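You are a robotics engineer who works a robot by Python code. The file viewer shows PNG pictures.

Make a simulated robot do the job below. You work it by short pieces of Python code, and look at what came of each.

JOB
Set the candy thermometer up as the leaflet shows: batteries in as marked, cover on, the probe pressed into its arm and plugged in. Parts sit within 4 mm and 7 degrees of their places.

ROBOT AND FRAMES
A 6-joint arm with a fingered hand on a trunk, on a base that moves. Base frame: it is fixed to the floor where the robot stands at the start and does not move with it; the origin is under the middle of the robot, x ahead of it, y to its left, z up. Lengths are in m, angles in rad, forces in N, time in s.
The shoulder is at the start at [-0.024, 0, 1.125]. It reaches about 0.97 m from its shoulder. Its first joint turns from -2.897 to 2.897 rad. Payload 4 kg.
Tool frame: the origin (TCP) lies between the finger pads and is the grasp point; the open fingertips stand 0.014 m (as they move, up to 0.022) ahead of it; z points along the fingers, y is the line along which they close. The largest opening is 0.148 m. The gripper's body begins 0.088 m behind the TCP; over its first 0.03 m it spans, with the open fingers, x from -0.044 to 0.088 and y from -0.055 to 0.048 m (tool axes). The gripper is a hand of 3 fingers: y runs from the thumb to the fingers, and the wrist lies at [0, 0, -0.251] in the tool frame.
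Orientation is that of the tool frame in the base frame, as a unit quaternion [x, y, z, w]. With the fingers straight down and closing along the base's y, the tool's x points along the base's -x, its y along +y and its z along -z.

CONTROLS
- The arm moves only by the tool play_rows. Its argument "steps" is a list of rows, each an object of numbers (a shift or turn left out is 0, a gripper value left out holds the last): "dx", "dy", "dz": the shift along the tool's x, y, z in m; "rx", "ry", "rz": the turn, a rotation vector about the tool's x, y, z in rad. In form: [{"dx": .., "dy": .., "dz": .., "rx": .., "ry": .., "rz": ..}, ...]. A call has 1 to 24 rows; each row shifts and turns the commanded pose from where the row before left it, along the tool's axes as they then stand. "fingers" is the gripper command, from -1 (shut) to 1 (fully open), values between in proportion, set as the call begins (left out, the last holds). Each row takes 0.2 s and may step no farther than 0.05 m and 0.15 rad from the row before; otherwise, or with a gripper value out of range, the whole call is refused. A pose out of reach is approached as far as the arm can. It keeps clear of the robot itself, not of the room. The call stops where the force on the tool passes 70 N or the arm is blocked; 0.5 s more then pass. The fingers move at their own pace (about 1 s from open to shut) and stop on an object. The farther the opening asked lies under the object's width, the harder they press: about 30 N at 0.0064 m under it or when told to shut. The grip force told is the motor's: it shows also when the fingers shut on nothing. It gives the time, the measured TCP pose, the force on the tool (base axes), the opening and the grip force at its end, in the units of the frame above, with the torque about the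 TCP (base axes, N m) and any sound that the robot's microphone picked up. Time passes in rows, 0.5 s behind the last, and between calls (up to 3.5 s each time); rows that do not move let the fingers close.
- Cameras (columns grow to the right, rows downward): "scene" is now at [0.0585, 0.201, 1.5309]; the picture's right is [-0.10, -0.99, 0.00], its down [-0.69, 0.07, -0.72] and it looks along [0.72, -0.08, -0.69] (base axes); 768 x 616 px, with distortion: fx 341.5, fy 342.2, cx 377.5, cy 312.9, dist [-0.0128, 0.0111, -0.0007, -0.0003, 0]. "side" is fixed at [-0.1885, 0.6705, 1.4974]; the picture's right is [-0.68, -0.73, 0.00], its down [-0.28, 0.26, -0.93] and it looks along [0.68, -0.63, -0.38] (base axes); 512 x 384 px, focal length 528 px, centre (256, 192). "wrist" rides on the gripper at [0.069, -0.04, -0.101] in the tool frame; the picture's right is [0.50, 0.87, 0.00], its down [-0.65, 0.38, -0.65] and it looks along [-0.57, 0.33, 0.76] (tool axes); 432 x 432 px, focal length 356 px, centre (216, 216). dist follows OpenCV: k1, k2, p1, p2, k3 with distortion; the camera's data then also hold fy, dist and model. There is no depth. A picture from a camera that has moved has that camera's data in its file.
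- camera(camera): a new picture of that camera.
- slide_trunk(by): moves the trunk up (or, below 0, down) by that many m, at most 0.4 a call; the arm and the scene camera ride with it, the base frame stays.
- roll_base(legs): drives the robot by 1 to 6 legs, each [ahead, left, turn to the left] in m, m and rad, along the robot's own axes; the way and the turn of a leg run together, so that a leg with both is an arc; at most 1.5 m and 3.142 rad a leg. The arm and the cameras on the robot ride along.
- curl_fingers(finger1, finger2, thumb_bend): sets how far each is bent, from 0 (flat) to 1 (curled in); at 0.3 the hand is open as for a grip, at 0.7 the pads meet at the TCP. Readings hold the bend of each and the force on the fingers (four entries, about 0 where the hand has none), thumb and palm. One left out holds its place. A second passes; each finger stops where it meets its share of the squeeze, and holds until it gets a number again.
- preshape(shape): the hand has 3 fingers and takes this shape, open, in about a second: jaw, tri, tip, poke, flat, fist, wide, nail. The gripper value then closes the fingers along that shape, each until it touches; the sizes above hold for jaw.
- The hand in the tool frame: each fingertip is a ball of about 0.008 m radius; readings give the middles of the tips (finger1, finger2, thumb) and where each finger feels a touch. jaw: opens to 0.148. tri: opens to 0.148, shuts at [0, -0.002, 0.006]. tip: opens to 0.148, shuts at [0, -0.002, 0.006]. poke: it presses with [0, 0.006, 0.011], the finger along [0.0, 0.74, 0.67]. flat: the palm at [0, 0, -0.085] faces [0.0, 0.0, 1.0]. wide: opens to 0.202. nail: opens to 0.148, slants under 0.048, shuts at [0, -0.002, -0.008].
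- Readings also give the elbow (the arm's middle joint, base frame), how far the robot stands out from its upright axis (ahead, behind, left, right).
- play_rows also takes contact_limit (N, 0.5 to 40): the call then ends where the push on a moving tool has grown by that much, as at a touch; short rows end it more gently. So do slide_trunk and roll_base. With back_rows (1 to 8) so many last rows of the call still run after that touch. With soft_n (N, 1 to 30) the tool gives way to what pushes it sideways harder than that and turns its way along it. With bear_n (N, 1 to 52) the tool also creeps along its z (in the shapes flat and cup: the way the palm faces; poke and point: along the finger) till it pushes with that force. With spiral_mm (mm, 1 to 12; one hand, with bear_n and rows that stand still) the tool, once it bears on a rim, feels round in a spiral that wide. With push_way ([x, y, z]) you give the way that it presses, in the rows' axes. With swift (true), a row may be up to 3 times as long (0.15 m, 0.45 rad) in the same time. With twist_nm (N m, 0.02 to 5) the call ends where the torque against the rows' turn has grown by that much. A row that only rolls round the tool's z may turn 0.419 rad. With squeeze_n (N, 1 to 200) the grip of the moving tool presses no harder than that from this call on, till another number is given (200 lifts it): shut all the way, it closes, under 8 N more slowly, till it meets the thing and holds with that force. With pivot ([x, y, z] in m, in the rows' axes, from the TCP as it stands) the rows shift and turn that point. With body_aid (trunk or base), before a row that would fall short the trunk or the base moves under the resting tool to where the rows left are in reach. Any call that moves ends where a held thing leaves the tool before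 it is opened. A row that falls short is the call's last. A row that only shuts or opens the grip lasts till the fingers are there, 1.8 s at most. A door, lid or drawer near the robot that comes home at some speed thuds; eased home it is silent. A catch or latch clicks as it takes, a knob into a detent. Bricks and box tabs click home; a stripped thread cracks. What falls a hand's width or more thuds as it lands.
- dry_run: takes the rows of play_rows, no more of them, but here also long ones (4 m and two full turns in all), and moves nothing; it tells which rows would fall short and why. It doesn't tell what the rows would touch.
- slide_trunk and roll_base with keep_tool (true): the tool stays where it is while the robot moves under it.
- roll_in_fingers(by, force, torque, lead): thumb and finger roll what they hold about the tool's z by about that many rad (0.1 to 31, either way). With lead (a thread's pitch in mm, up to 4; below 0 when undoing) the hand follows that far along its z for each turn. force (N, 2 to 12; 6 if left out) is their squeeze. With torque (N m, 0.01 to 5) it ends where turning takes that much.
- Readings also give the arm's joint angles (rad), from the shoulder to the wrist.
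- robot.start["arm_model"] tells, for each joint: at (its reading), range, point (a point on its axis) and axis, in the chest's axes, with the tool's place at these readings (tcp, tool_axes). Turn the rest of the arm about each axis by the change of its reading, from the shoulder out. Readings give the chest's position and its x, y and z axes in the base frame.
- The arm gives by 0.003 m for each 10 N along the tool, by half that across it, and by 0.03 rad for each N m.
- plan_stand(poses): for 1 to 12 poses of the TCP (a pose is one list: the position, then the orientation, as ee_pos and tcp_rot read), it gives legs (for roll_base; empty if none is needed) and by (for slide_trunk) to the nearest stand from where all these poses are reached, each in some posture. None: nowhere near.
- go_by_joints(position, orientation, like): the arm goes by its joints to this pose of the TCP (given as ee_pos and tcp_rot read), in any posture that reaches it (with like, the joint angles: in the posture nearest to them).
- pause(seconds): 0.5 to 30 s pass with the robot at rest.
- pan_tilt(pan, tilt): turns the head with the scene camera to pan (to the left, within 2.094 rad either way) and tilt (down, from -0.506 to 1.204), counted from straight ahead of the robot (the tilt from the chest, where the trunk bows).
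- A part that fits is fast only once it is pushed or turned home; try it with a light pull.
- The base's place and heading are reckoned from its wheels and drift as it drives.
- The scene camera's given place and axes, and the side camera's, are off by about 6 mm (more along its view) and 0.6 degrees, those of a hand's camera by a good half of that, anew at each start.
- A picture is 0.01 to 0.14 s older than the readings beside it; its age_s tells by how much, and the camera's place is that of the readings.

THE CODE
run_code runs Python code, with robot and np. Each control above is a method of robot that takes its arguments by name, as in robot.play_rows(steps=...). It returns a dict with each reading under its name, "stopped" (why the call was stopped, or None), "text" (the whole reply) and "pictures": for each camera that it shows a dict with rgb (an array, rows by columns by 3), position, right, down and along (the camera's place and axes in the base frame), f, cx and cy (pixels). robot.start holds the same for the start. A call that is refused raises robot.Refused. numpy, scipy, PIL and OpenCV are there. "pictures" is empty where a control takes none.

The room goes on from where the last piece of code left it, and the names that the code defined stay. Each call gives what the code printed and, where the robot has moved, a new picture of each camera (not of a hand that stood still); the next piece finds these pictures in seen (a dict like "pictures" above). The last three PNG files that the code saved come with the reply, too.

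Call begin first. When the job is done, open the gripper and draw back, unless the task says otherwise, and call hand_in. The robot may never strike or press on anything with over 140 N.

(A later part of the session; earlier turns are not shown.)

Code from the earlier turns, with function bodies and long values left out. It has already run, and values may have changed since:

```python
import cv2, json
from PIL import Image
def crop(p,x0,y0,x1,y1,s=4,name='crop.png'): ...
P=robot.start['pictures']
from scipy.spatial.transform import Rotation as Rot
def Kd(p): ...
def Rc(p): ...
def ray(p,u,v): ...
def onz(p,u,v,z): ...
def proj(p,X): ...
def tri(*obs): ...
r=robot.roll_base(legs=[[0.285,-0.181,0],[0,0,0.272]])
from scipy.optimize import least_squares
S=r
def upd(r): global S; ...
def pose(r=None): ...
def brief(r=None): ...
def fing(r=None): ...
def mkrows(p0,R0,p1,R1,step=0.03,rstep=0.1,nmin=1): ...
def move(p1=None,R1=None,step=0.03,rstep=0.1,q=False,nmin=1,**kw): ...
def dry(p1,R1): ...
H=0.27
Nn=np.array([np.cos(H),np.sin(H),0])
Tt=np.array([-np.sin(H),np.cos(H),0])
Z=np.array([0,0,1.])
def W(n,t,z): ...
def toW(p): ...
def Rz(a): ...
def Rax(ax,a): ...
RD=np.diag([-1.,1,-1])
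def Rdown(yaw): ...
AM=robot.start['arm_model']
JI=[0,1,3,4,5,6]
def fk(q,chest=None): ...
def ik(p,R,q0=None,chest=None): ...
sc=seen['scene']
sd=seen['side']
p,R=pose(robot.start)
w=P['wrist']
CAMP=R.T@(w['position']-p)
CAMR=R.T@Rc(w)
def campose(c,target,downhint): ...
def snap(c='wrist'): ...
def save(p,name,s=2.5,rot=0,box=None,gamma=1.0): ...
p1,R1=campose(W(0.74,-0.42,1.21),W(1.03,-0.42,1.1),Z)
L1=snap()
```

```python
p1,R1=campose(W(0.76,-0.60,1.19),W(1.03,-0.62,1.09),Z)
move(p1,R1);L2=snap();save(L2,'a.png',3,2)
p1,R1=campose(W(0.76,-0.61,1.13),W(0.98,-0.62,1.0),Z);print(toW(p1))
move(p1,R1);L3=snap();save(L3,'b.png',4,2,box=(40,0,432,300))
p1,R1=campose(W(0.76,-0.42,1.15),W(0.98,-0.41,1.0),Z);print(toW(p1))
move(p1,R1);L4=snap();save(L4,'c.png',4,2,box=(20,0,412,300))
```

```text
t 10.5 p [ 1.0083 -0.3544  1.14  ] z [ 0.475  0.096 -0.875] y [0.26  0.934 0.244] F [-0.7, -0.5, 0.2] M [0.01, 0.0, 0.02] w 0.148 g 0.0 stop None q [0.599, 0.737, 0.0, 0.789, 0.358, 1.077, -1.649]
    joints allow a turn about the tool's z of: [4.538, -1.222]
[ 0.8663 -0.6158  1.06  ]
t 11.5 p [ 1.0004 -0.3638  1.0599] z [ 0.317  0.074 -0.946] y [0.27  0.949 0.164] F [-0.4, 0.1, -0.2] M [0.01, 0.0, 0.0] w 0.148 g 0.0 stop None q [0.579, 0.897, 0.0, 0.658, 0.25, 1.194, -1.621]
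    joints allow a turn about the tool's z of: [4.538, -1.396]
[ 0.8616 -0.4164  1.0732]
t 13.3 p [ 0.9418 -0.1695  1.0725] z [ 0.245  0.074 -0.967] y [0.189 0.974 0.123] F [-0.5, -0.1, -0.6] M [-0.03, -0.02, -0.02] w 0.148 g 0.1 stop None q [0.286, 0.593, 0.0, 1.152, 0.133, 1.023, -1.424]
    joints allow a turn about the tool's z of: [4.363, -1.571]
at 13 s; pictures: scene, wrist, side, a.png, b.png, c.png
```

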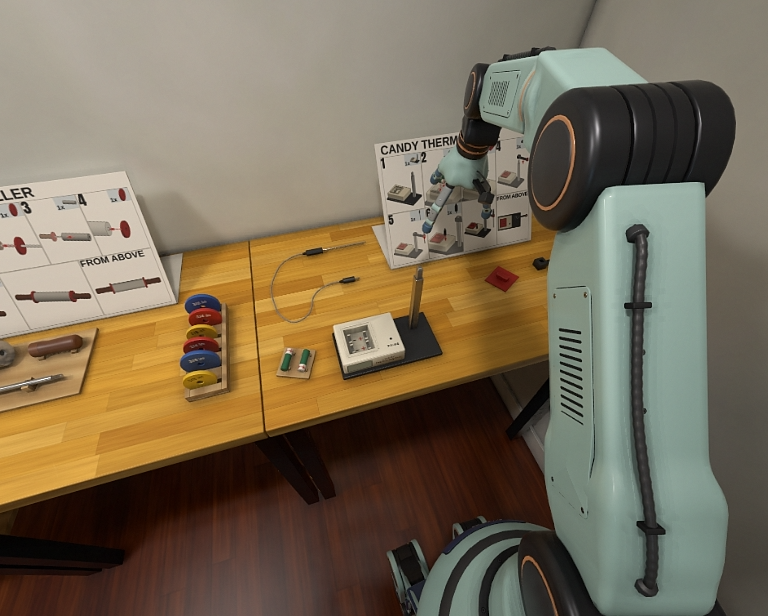

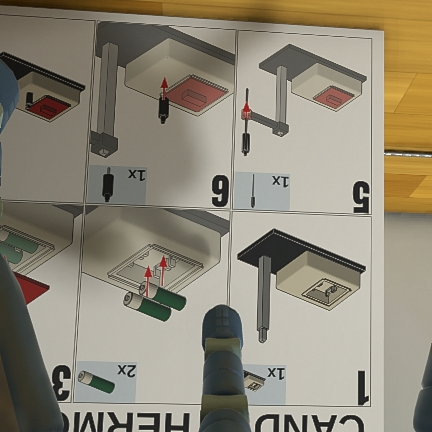

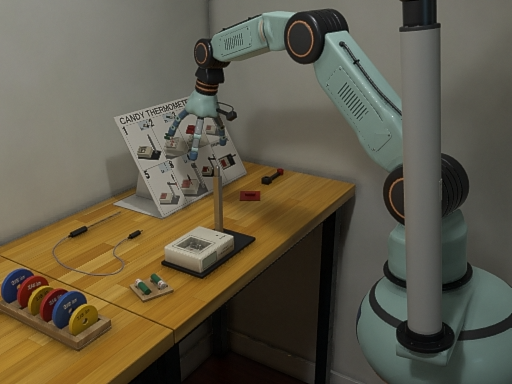

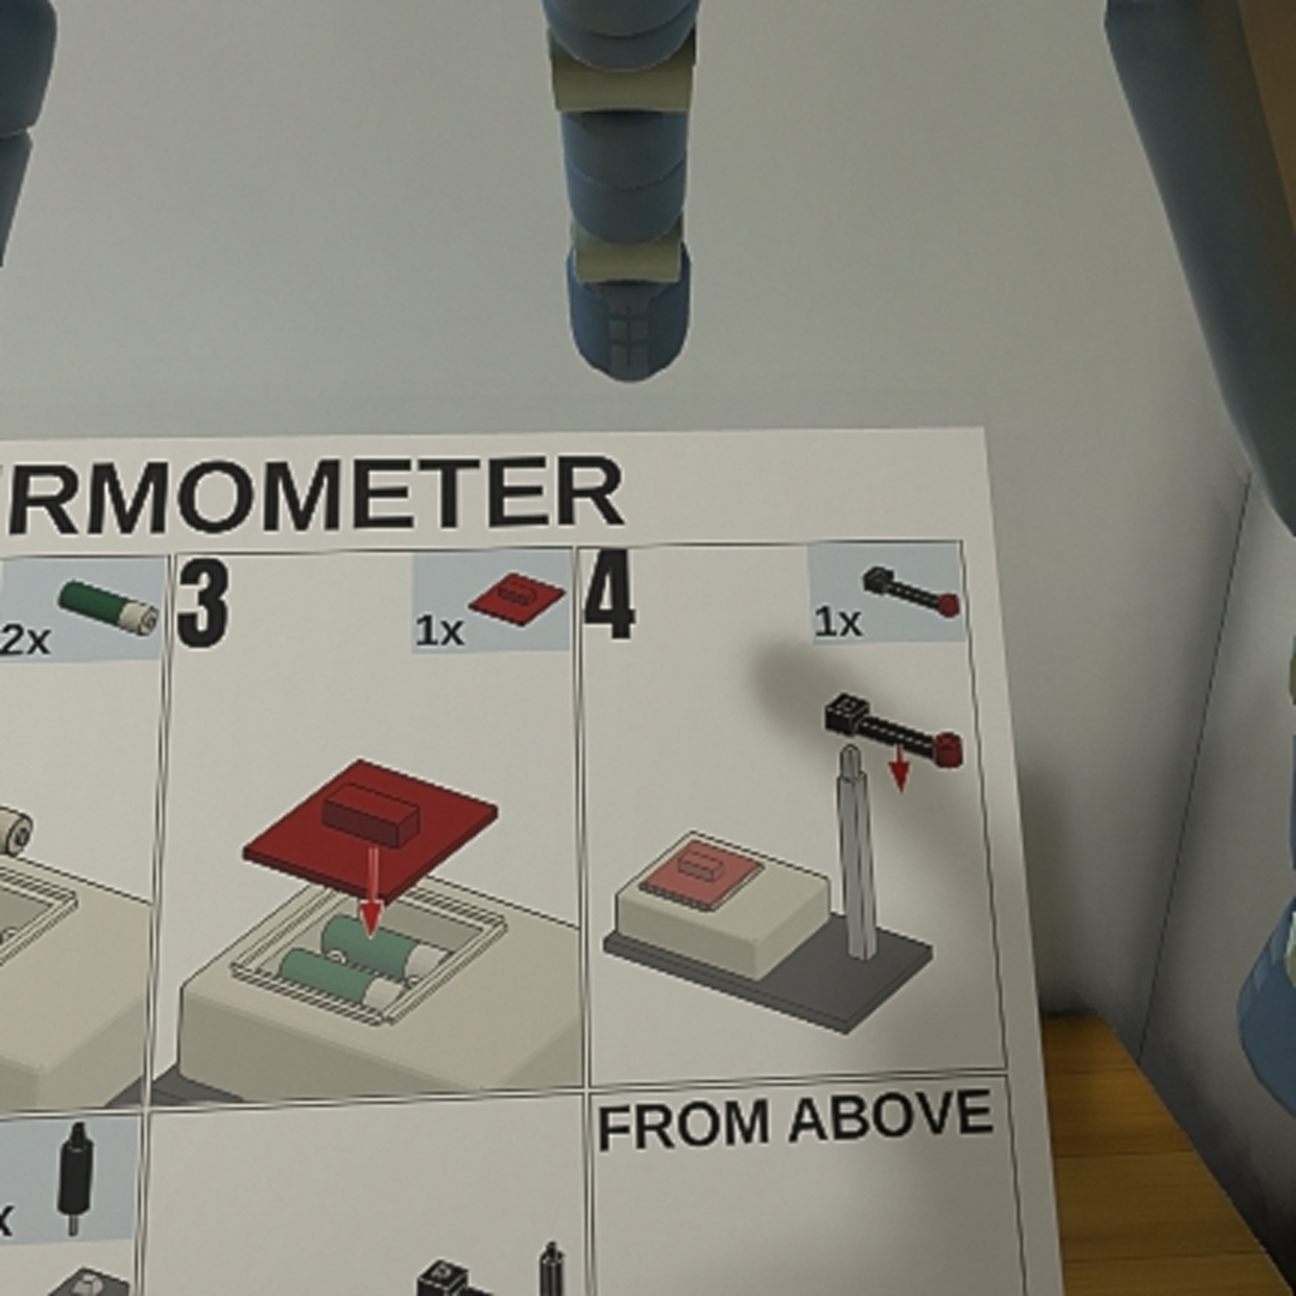

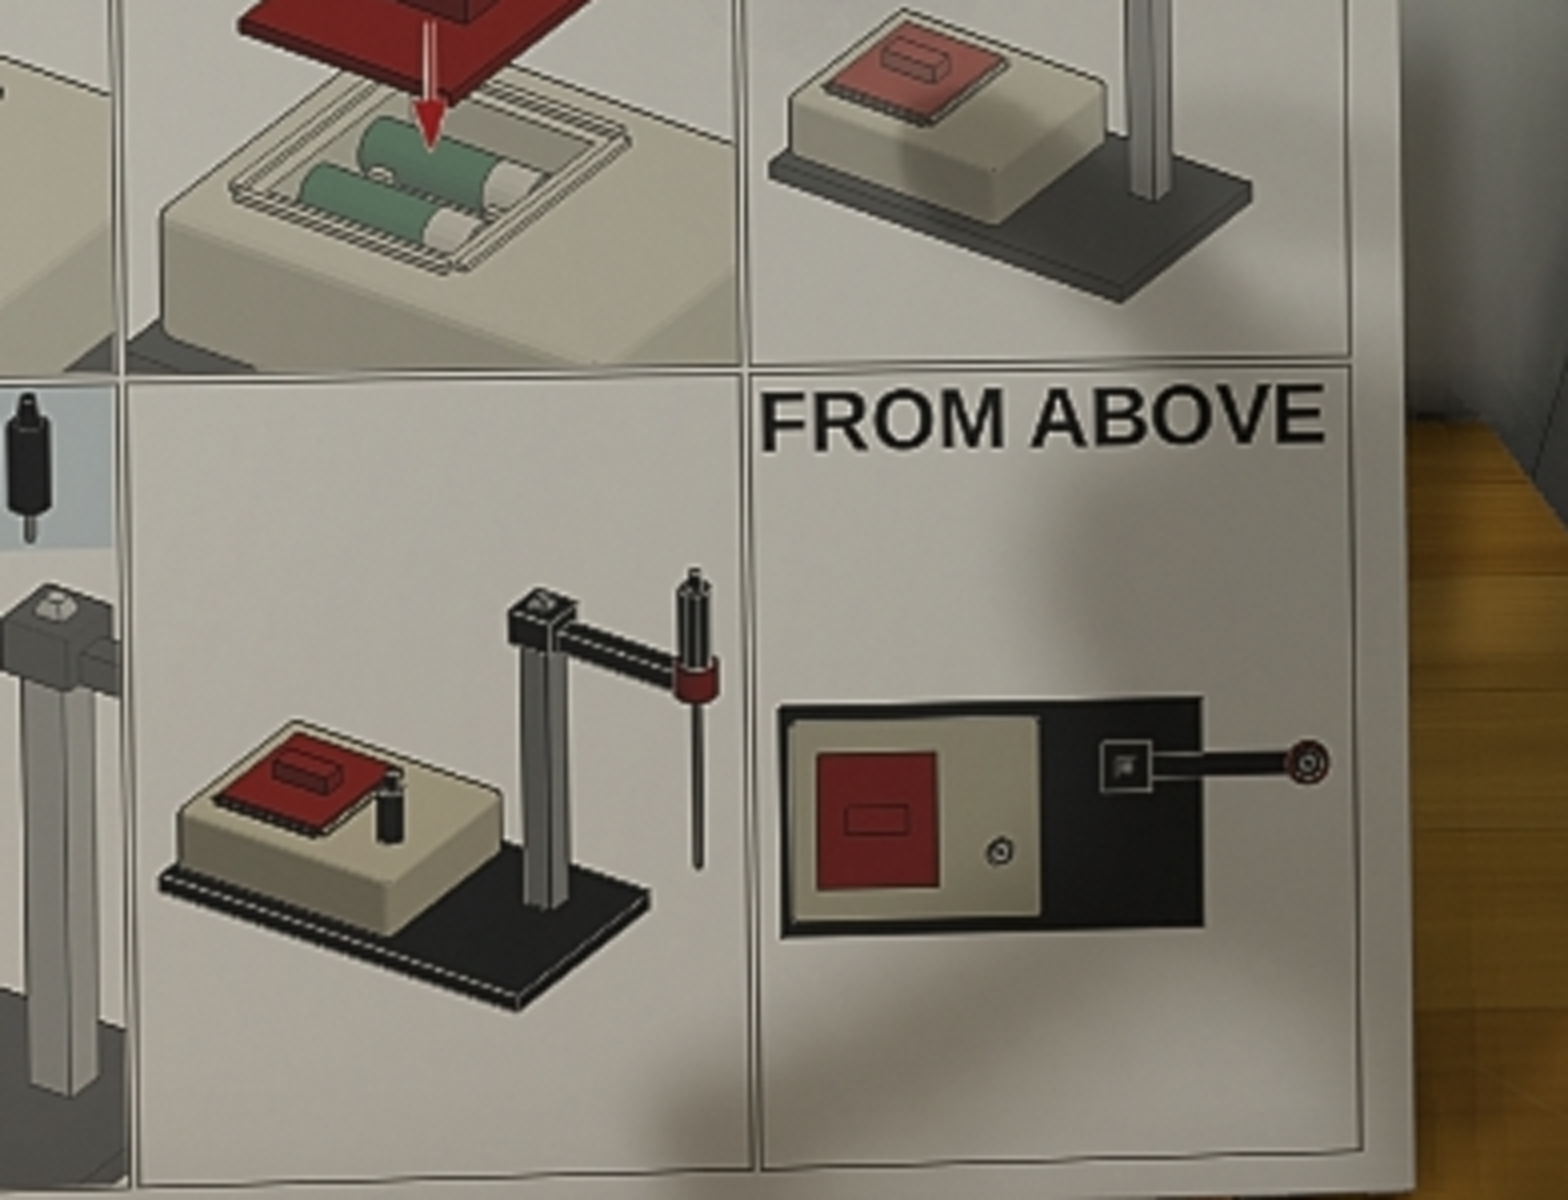

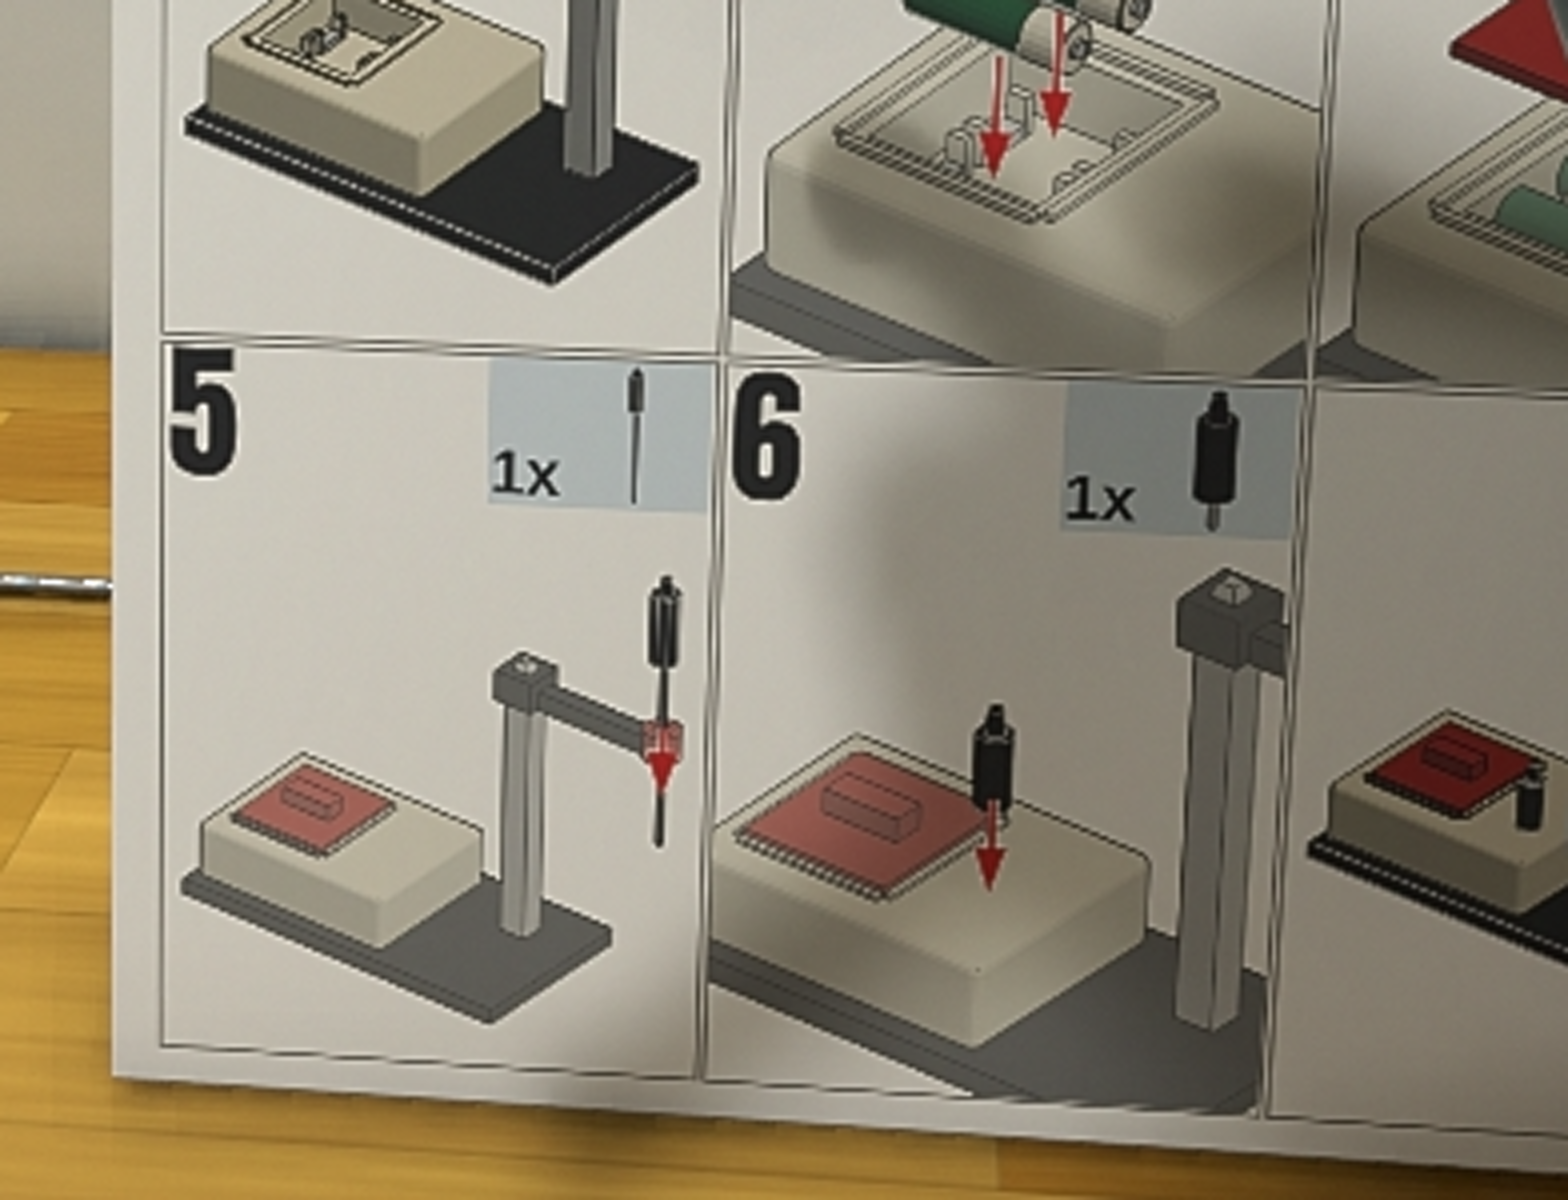

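```python
def viewpose(target,yaw,h,px=(216,170),R=None):
    R=Rdown(yaw) if R is None else R
    d=R@CAMR@np.array([(px[0]-216)/355.9,(px[1]-216)/355.9,1]);d/=np.linalg.norm(d)
    c=np.array(target)-d*h
    return c-R@CAMP,R
sc=seen['scene']
for nm,uv,z in [('bay',(359,338),0.92),('socket',(390,339),0.92),('post',(420,268),1.06),('batL',(288,359),0.885),('batR',(303.5,361),0.885),('cover',(502,278),0.875),('armsq',(540,263),0.88),('ring',(571,256),0.88),('handle',(313,251),0.877),('tip',(364,243),0.875),('plug',(348,280),0.877)]:
    print(nm,toW(onz(sc,*uv,z)))
move(pose()[0]+0.09*Z,q=True)
move(W(0.75,-0.12,1.16),Rdown(H),q=True)
p1,R1=viewpose(W(0.67,-0.14,0.92),H+0.5,0.23);print(toW(p1),ik(p1,R1))
```

```text
bay [ 0.6774 -0.1479  0.92  ]
socket [ 0.6556 -0.2099  0.92  ]
post [ 0.7052 -0.2828  1.06  ]
batL [0.6932 0.007  0.885 ]
batR [ 0.6786 -0.024   0.885 ]
cover [ 0.7798 -0.5626  0.875 ]
armsq [ 0.7956 -0.6863  0.88  ]
ring [ 0.7945 -0.7846  0.88  ]
handle [ 1.0278 -0.1076  0.877 ]
tip [ 1.0208 -0.2542  0.875 ]
plug [ 0.8899 -0.1742  0.877 ]
[ 0.6458 -0.1818  1.0116] (array([-0.1628,  0.2207,  0.    ,  1.9493, -0.0289,  0.841 , -1.8889]), 9.951362552553957e-13)
at 17 s; pictures: scene, wrist, side
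```

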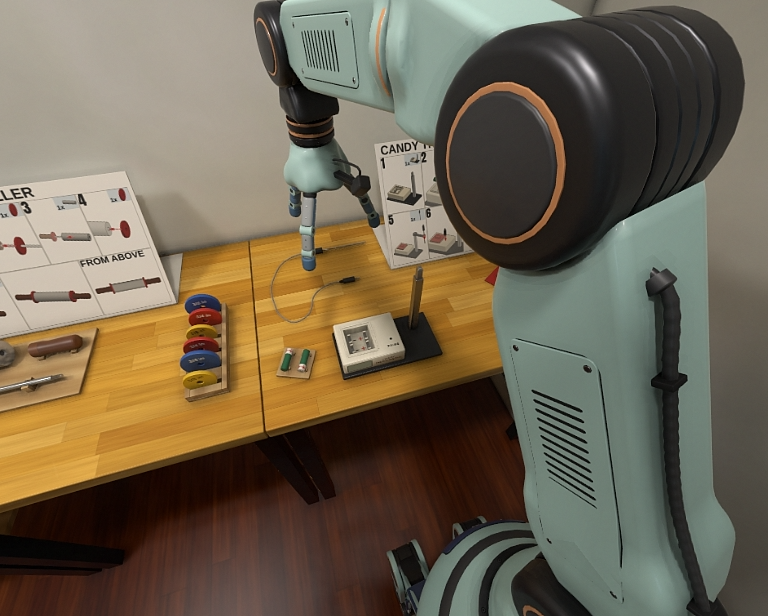

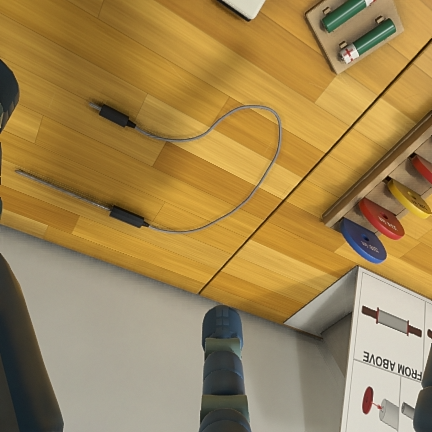

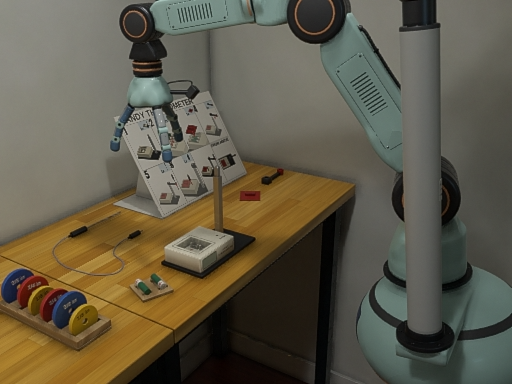

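```python
V={}
def shot(name):
    p=snap(); p=dict(p); p['tool']=pose(); p['S']=S; V[name]=p; return p
def still(n=1,**kw):
    return upd(robot.play_rows(steps=[{}]*n,**kw))
p1,R1=viewpose(W(0.675,-0.14,0.92),H-0.52,0.21);print(toW(p1))
move(p1+0.1*Z,R1,q=True);move(p1,R1);save(shot('d1'),'a.png',3,2)
p1,R1=viewpose(W(0.675,-0.14,0.92),H-0.52-1.57,0.21);print(toW(p1),ik(p1,R1))
move(p1,R1);save(shot('d2'),'b.png',3,2)
p1,R1=viewpose(W(0.685,-0.01,0.88),H-0.52,0.21);print(toW(p1))
move(p1+0.03*Z,R1,q=True);move(p1,R1);save(shot('b1'),'c.png',3,2)
```

```text
[ 0.6378 -0.1412  0.9949]
t 20.2 p [0.6513 0.0347 0.9941] z [-0.004  0.001 -1.   ] y [ 0.252  0.968 -0.001] F [-0.1, 0.2, 0.4] M [0.0, 0.01, 0.03] w 0.148 g 0.1 stop None q [-0.258, 0.25, 0.0, 1.963, -0.042, 0.803, -0.759]
    joints allow a turn about the tool's z of: [3.665, -2.269]
[ 0.6738 -0.1028  0.9949] (array([-0.3171,  0.3508,  0.    ,  1.8012, -0.0543,  0.8645,  0.8702]), 2.2462719954419506e-10)
t 23.8 p [0.6778 0.0814 0.9971] z [ 0.001 -0.002 -1.   ] y [ 0.969 -0.248  0.002] F [-0.4, 0.3, 0.1] M [0.01, 0.02, 0.01] w 0.148 g 0.0 stop None q [-0.319, 0.351, 0.0, 1.794, -0.054, 0.871, 0.873]
    joints allow a turn about the tool's z of: [2.094, -3.84]
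[ 0.6478 -0.0112  0.9549]
t 28.0 p [0.6263 0.1626 0.9562] z [ 0.002  0.004 -1.   ] y [0.248 0.969 0.004] F [-0.8, 0.2, 0.3] M [0.01, 0.0, -0.03] w 0.148 g 0.0 stop None q [-0.511, 0.442, 0.0, 1.794, -0.089, 0.789, -0.476]
    joints allow a turn about the tool's z of: [3.491, -2.443]
at 28 s; pictures: scene, wrist, side, a.png, b.png, c.png
```

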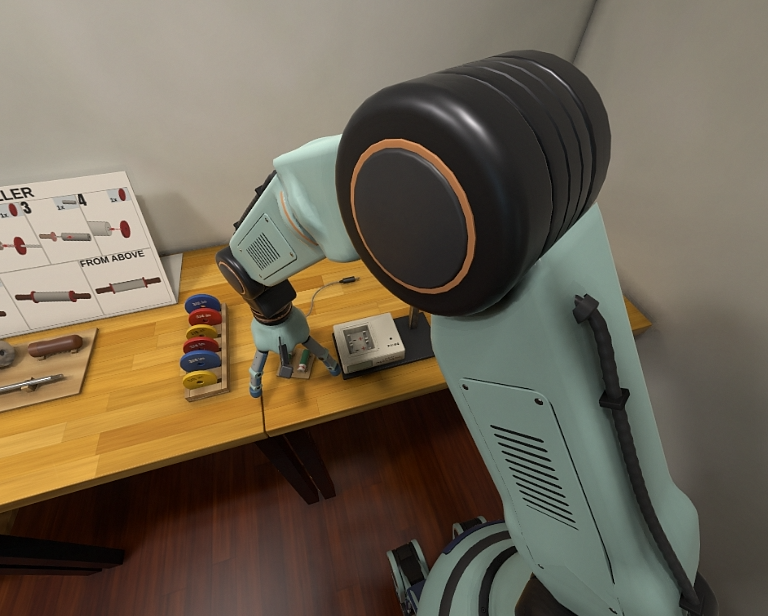

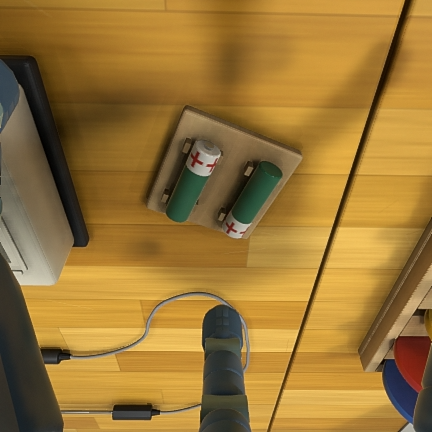

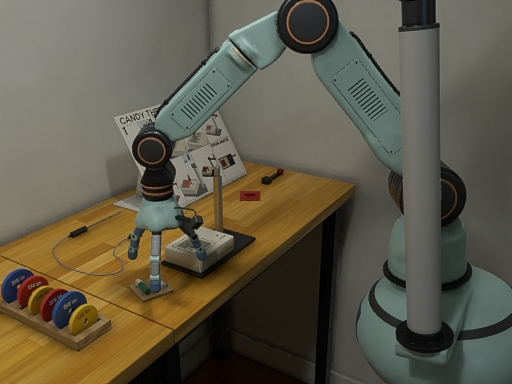

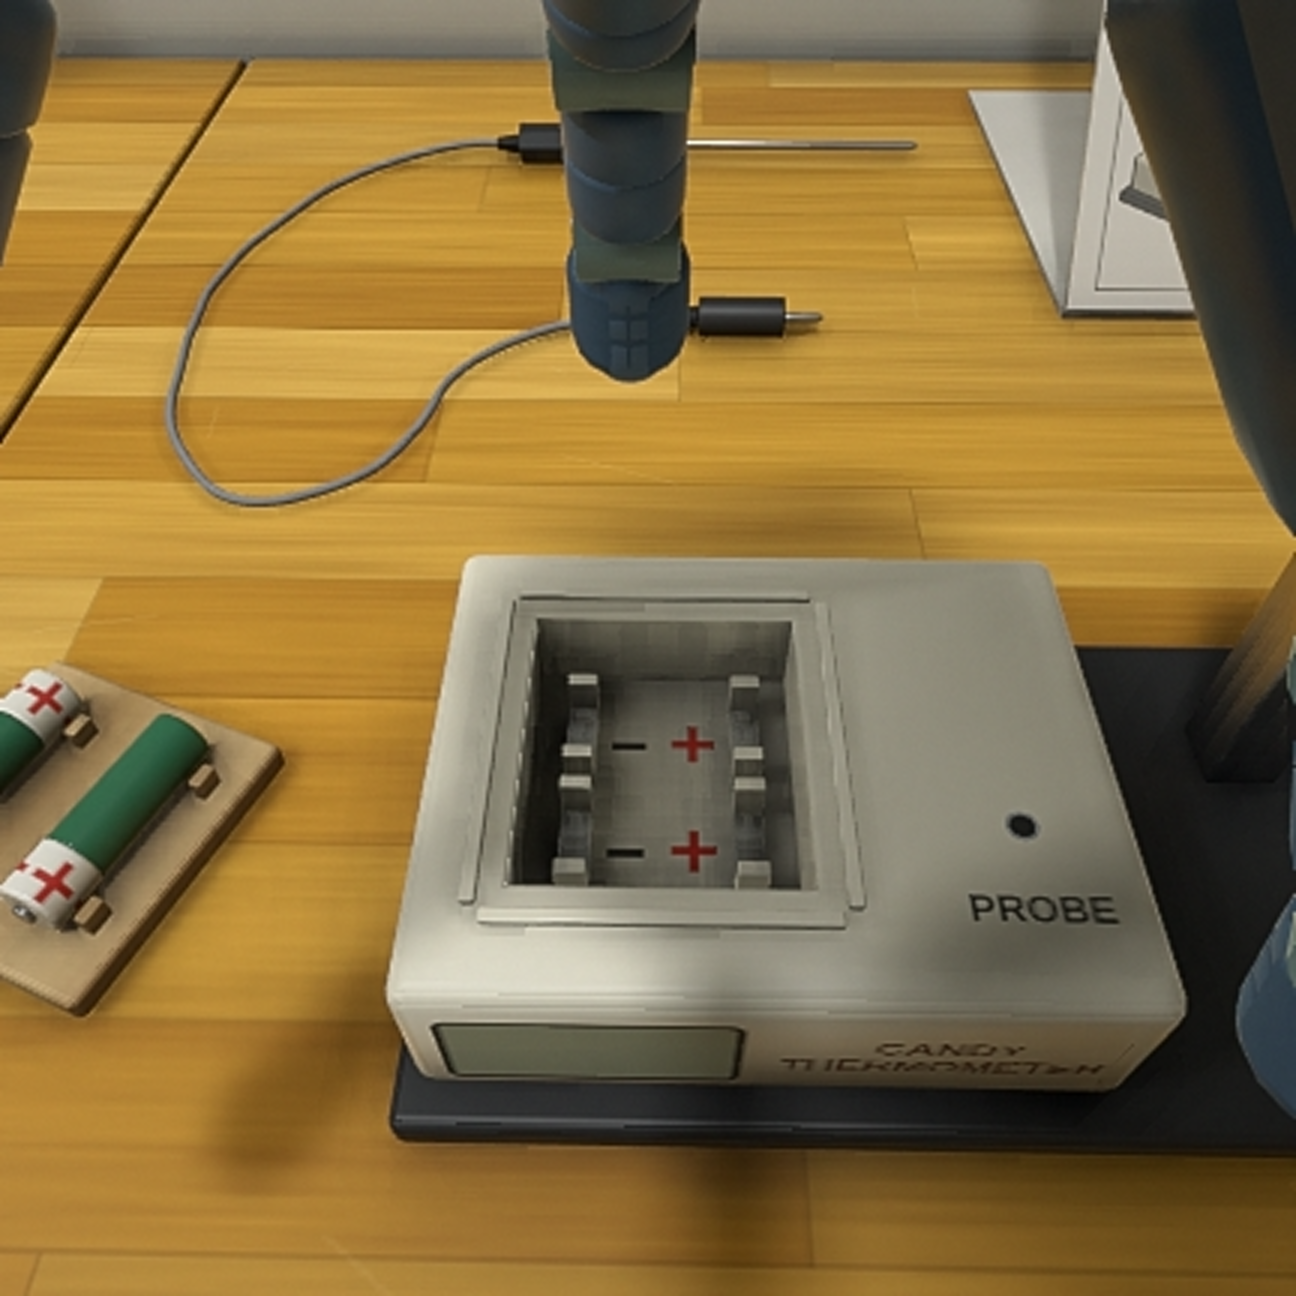

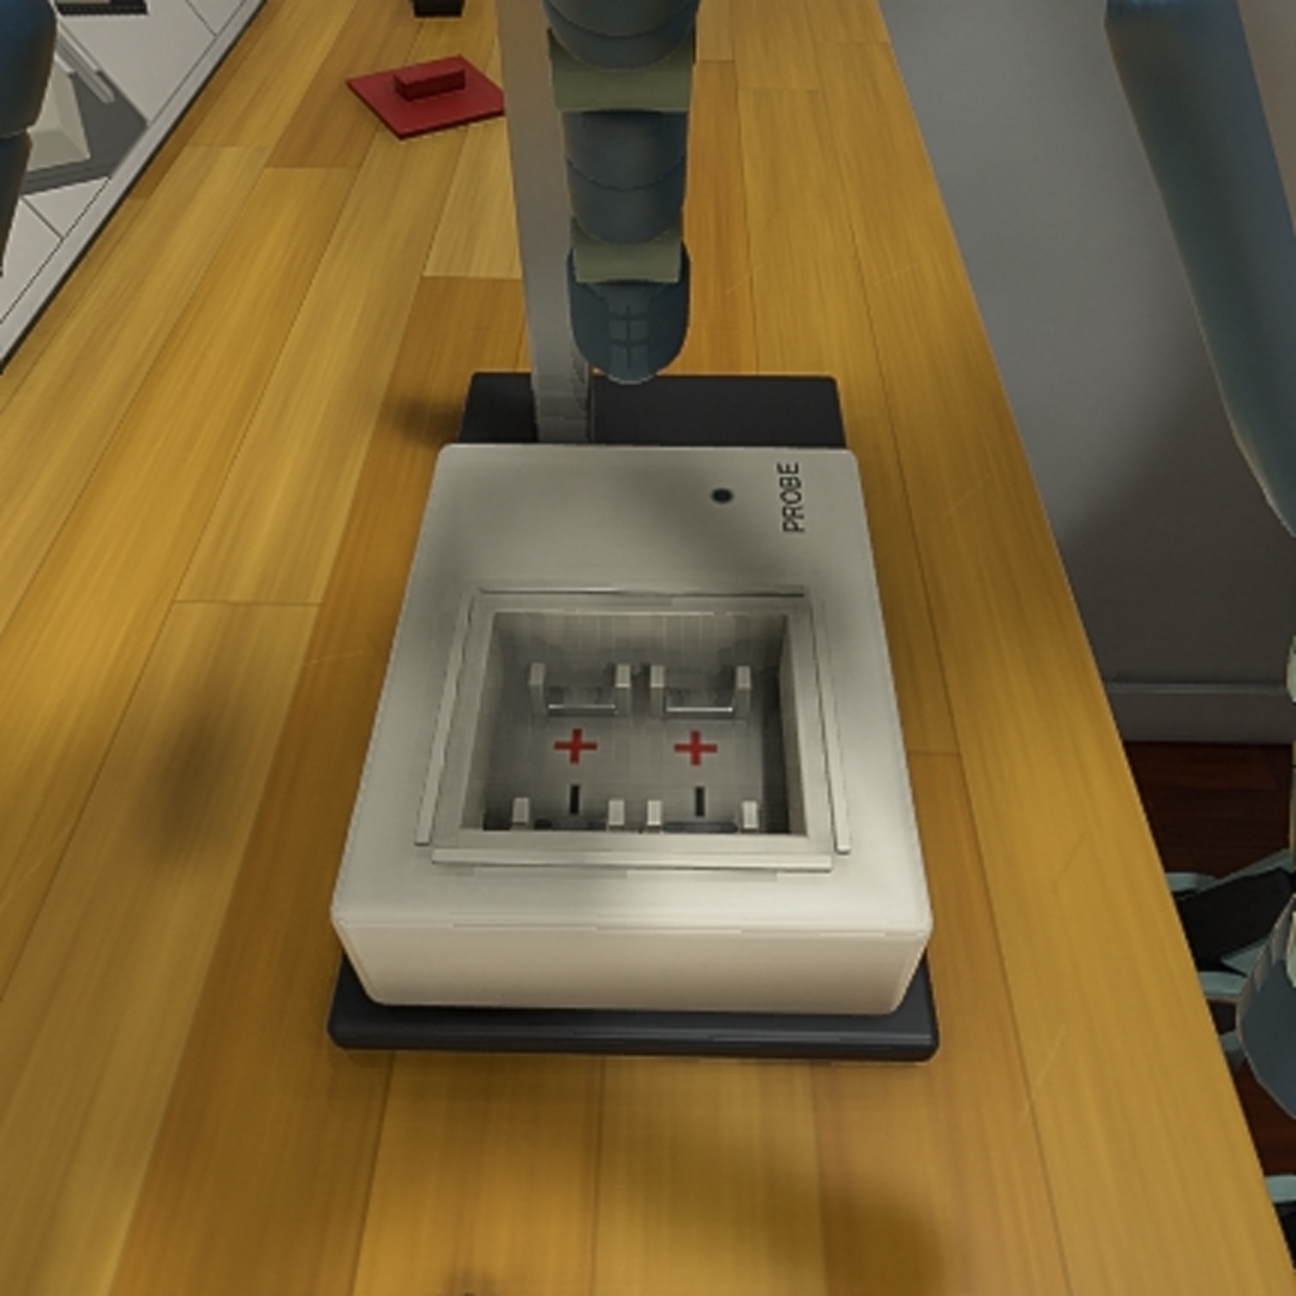

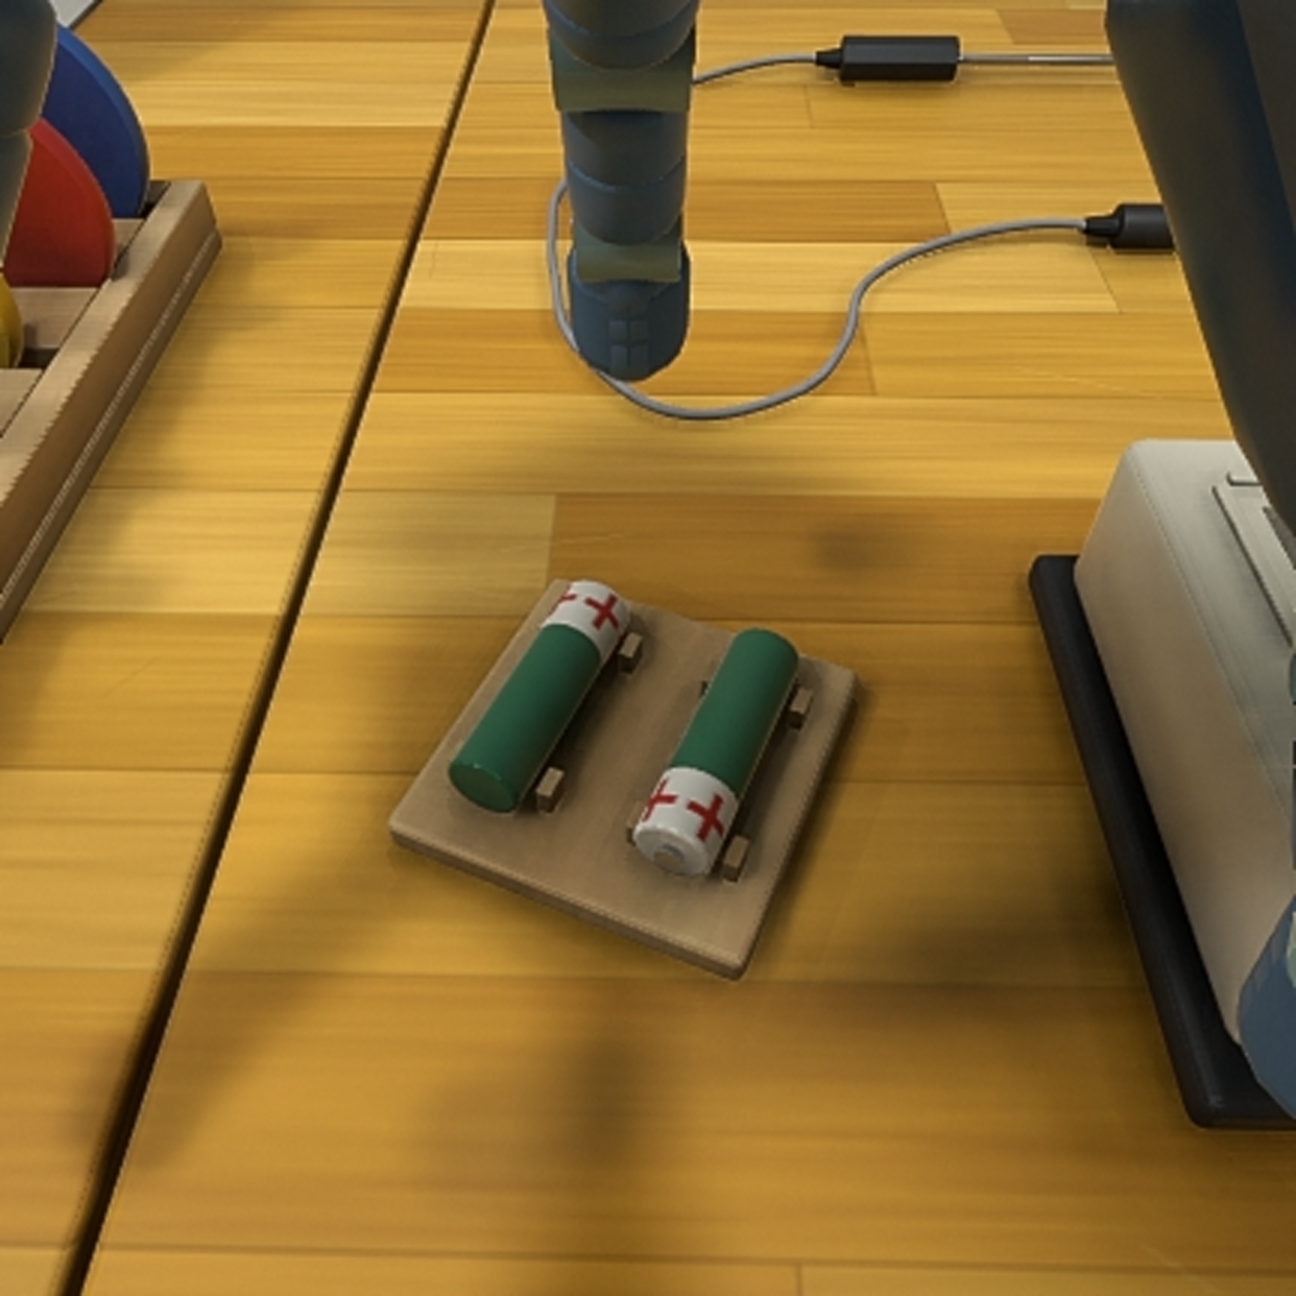

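```python
move(pose()[0]+0.05*Z,q=True)
p1,R1=viewpose(W(0.685,-0.01,0.88),H-0.52-1.2,0.24);move(p1,R1,q=True);still(2);shot('b2')
p1,R1=viewpose(W(0.685,-0.01,0.88),H-0.52-2.9,0.24);move(p1,R1,q=True);still(2);shot('b3')
p1,R1=viewpose(W(0.675,-0.14,0.92),H-0.52-3.0,0.21);move(p1,R1,q=True);still(2);save(shot('d3'),'a.png',3,2)
p1,R1=viewpose(W(0.675,-0.13,0.92),H-0.52-2.3,0.27,px=(216,100));move(p1,R1,q=True);still(2);shot('d4')
p1,R1=viewpose(W(0.675,-0.13,0.92),H-0.52-0.8,0.18,px=(216,90));print(toW(p1));move(p1,R1,q=True);still(2);save(shot('d5'),'b.png',3,2)
p1,R1=viewpose(W(0.675,-0.1,0.92),H-0.52+0.9,0.33,px=(216,150));print(toW(p1));move(p1,R1,q=True);still(2);shot('d6')
p1,R1=viewpose(W(0.685,-0.01,0.88),H-0.52+1.5,0.26);print(toW(p1));move(p1,R1,q=True);still(2);shot('b4')
brief()
im=np.vstack([np.hstack([V[k]['rgb'] for k in ['b2','b3','b4']]),np.hstack([V[k]['rgb'] for k in ['d4','d6','d1']])])
Image.fromarray(im).save('c.png')
```

```text
[ 0.6835 -0.14    0.9873]
[ 0.6214 -0.1698  1.1046]
[ 0.6817 -0.0747  0.9966]
t 51.4 p [0.6776 0.1093 0.998 ] z [-0.001 -0.008 -1.   ] y [-0.949  0.316 -0.001] F [0.5, 0.4, 0.2] M [0.01, 0.02, 0.0] w 0.148 g 0.0 stop None q [-0.368, 0.389, 0.0, 1.728, -0.068, 0.904, -2.145]
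    mean force: [-0.2, -0.14, -0.45] | joints allow a turn about the tool's z of: [5.061, -0.873]
at 51 s; pictures: scene, wrist, side, a.png, b.png, c.png
```

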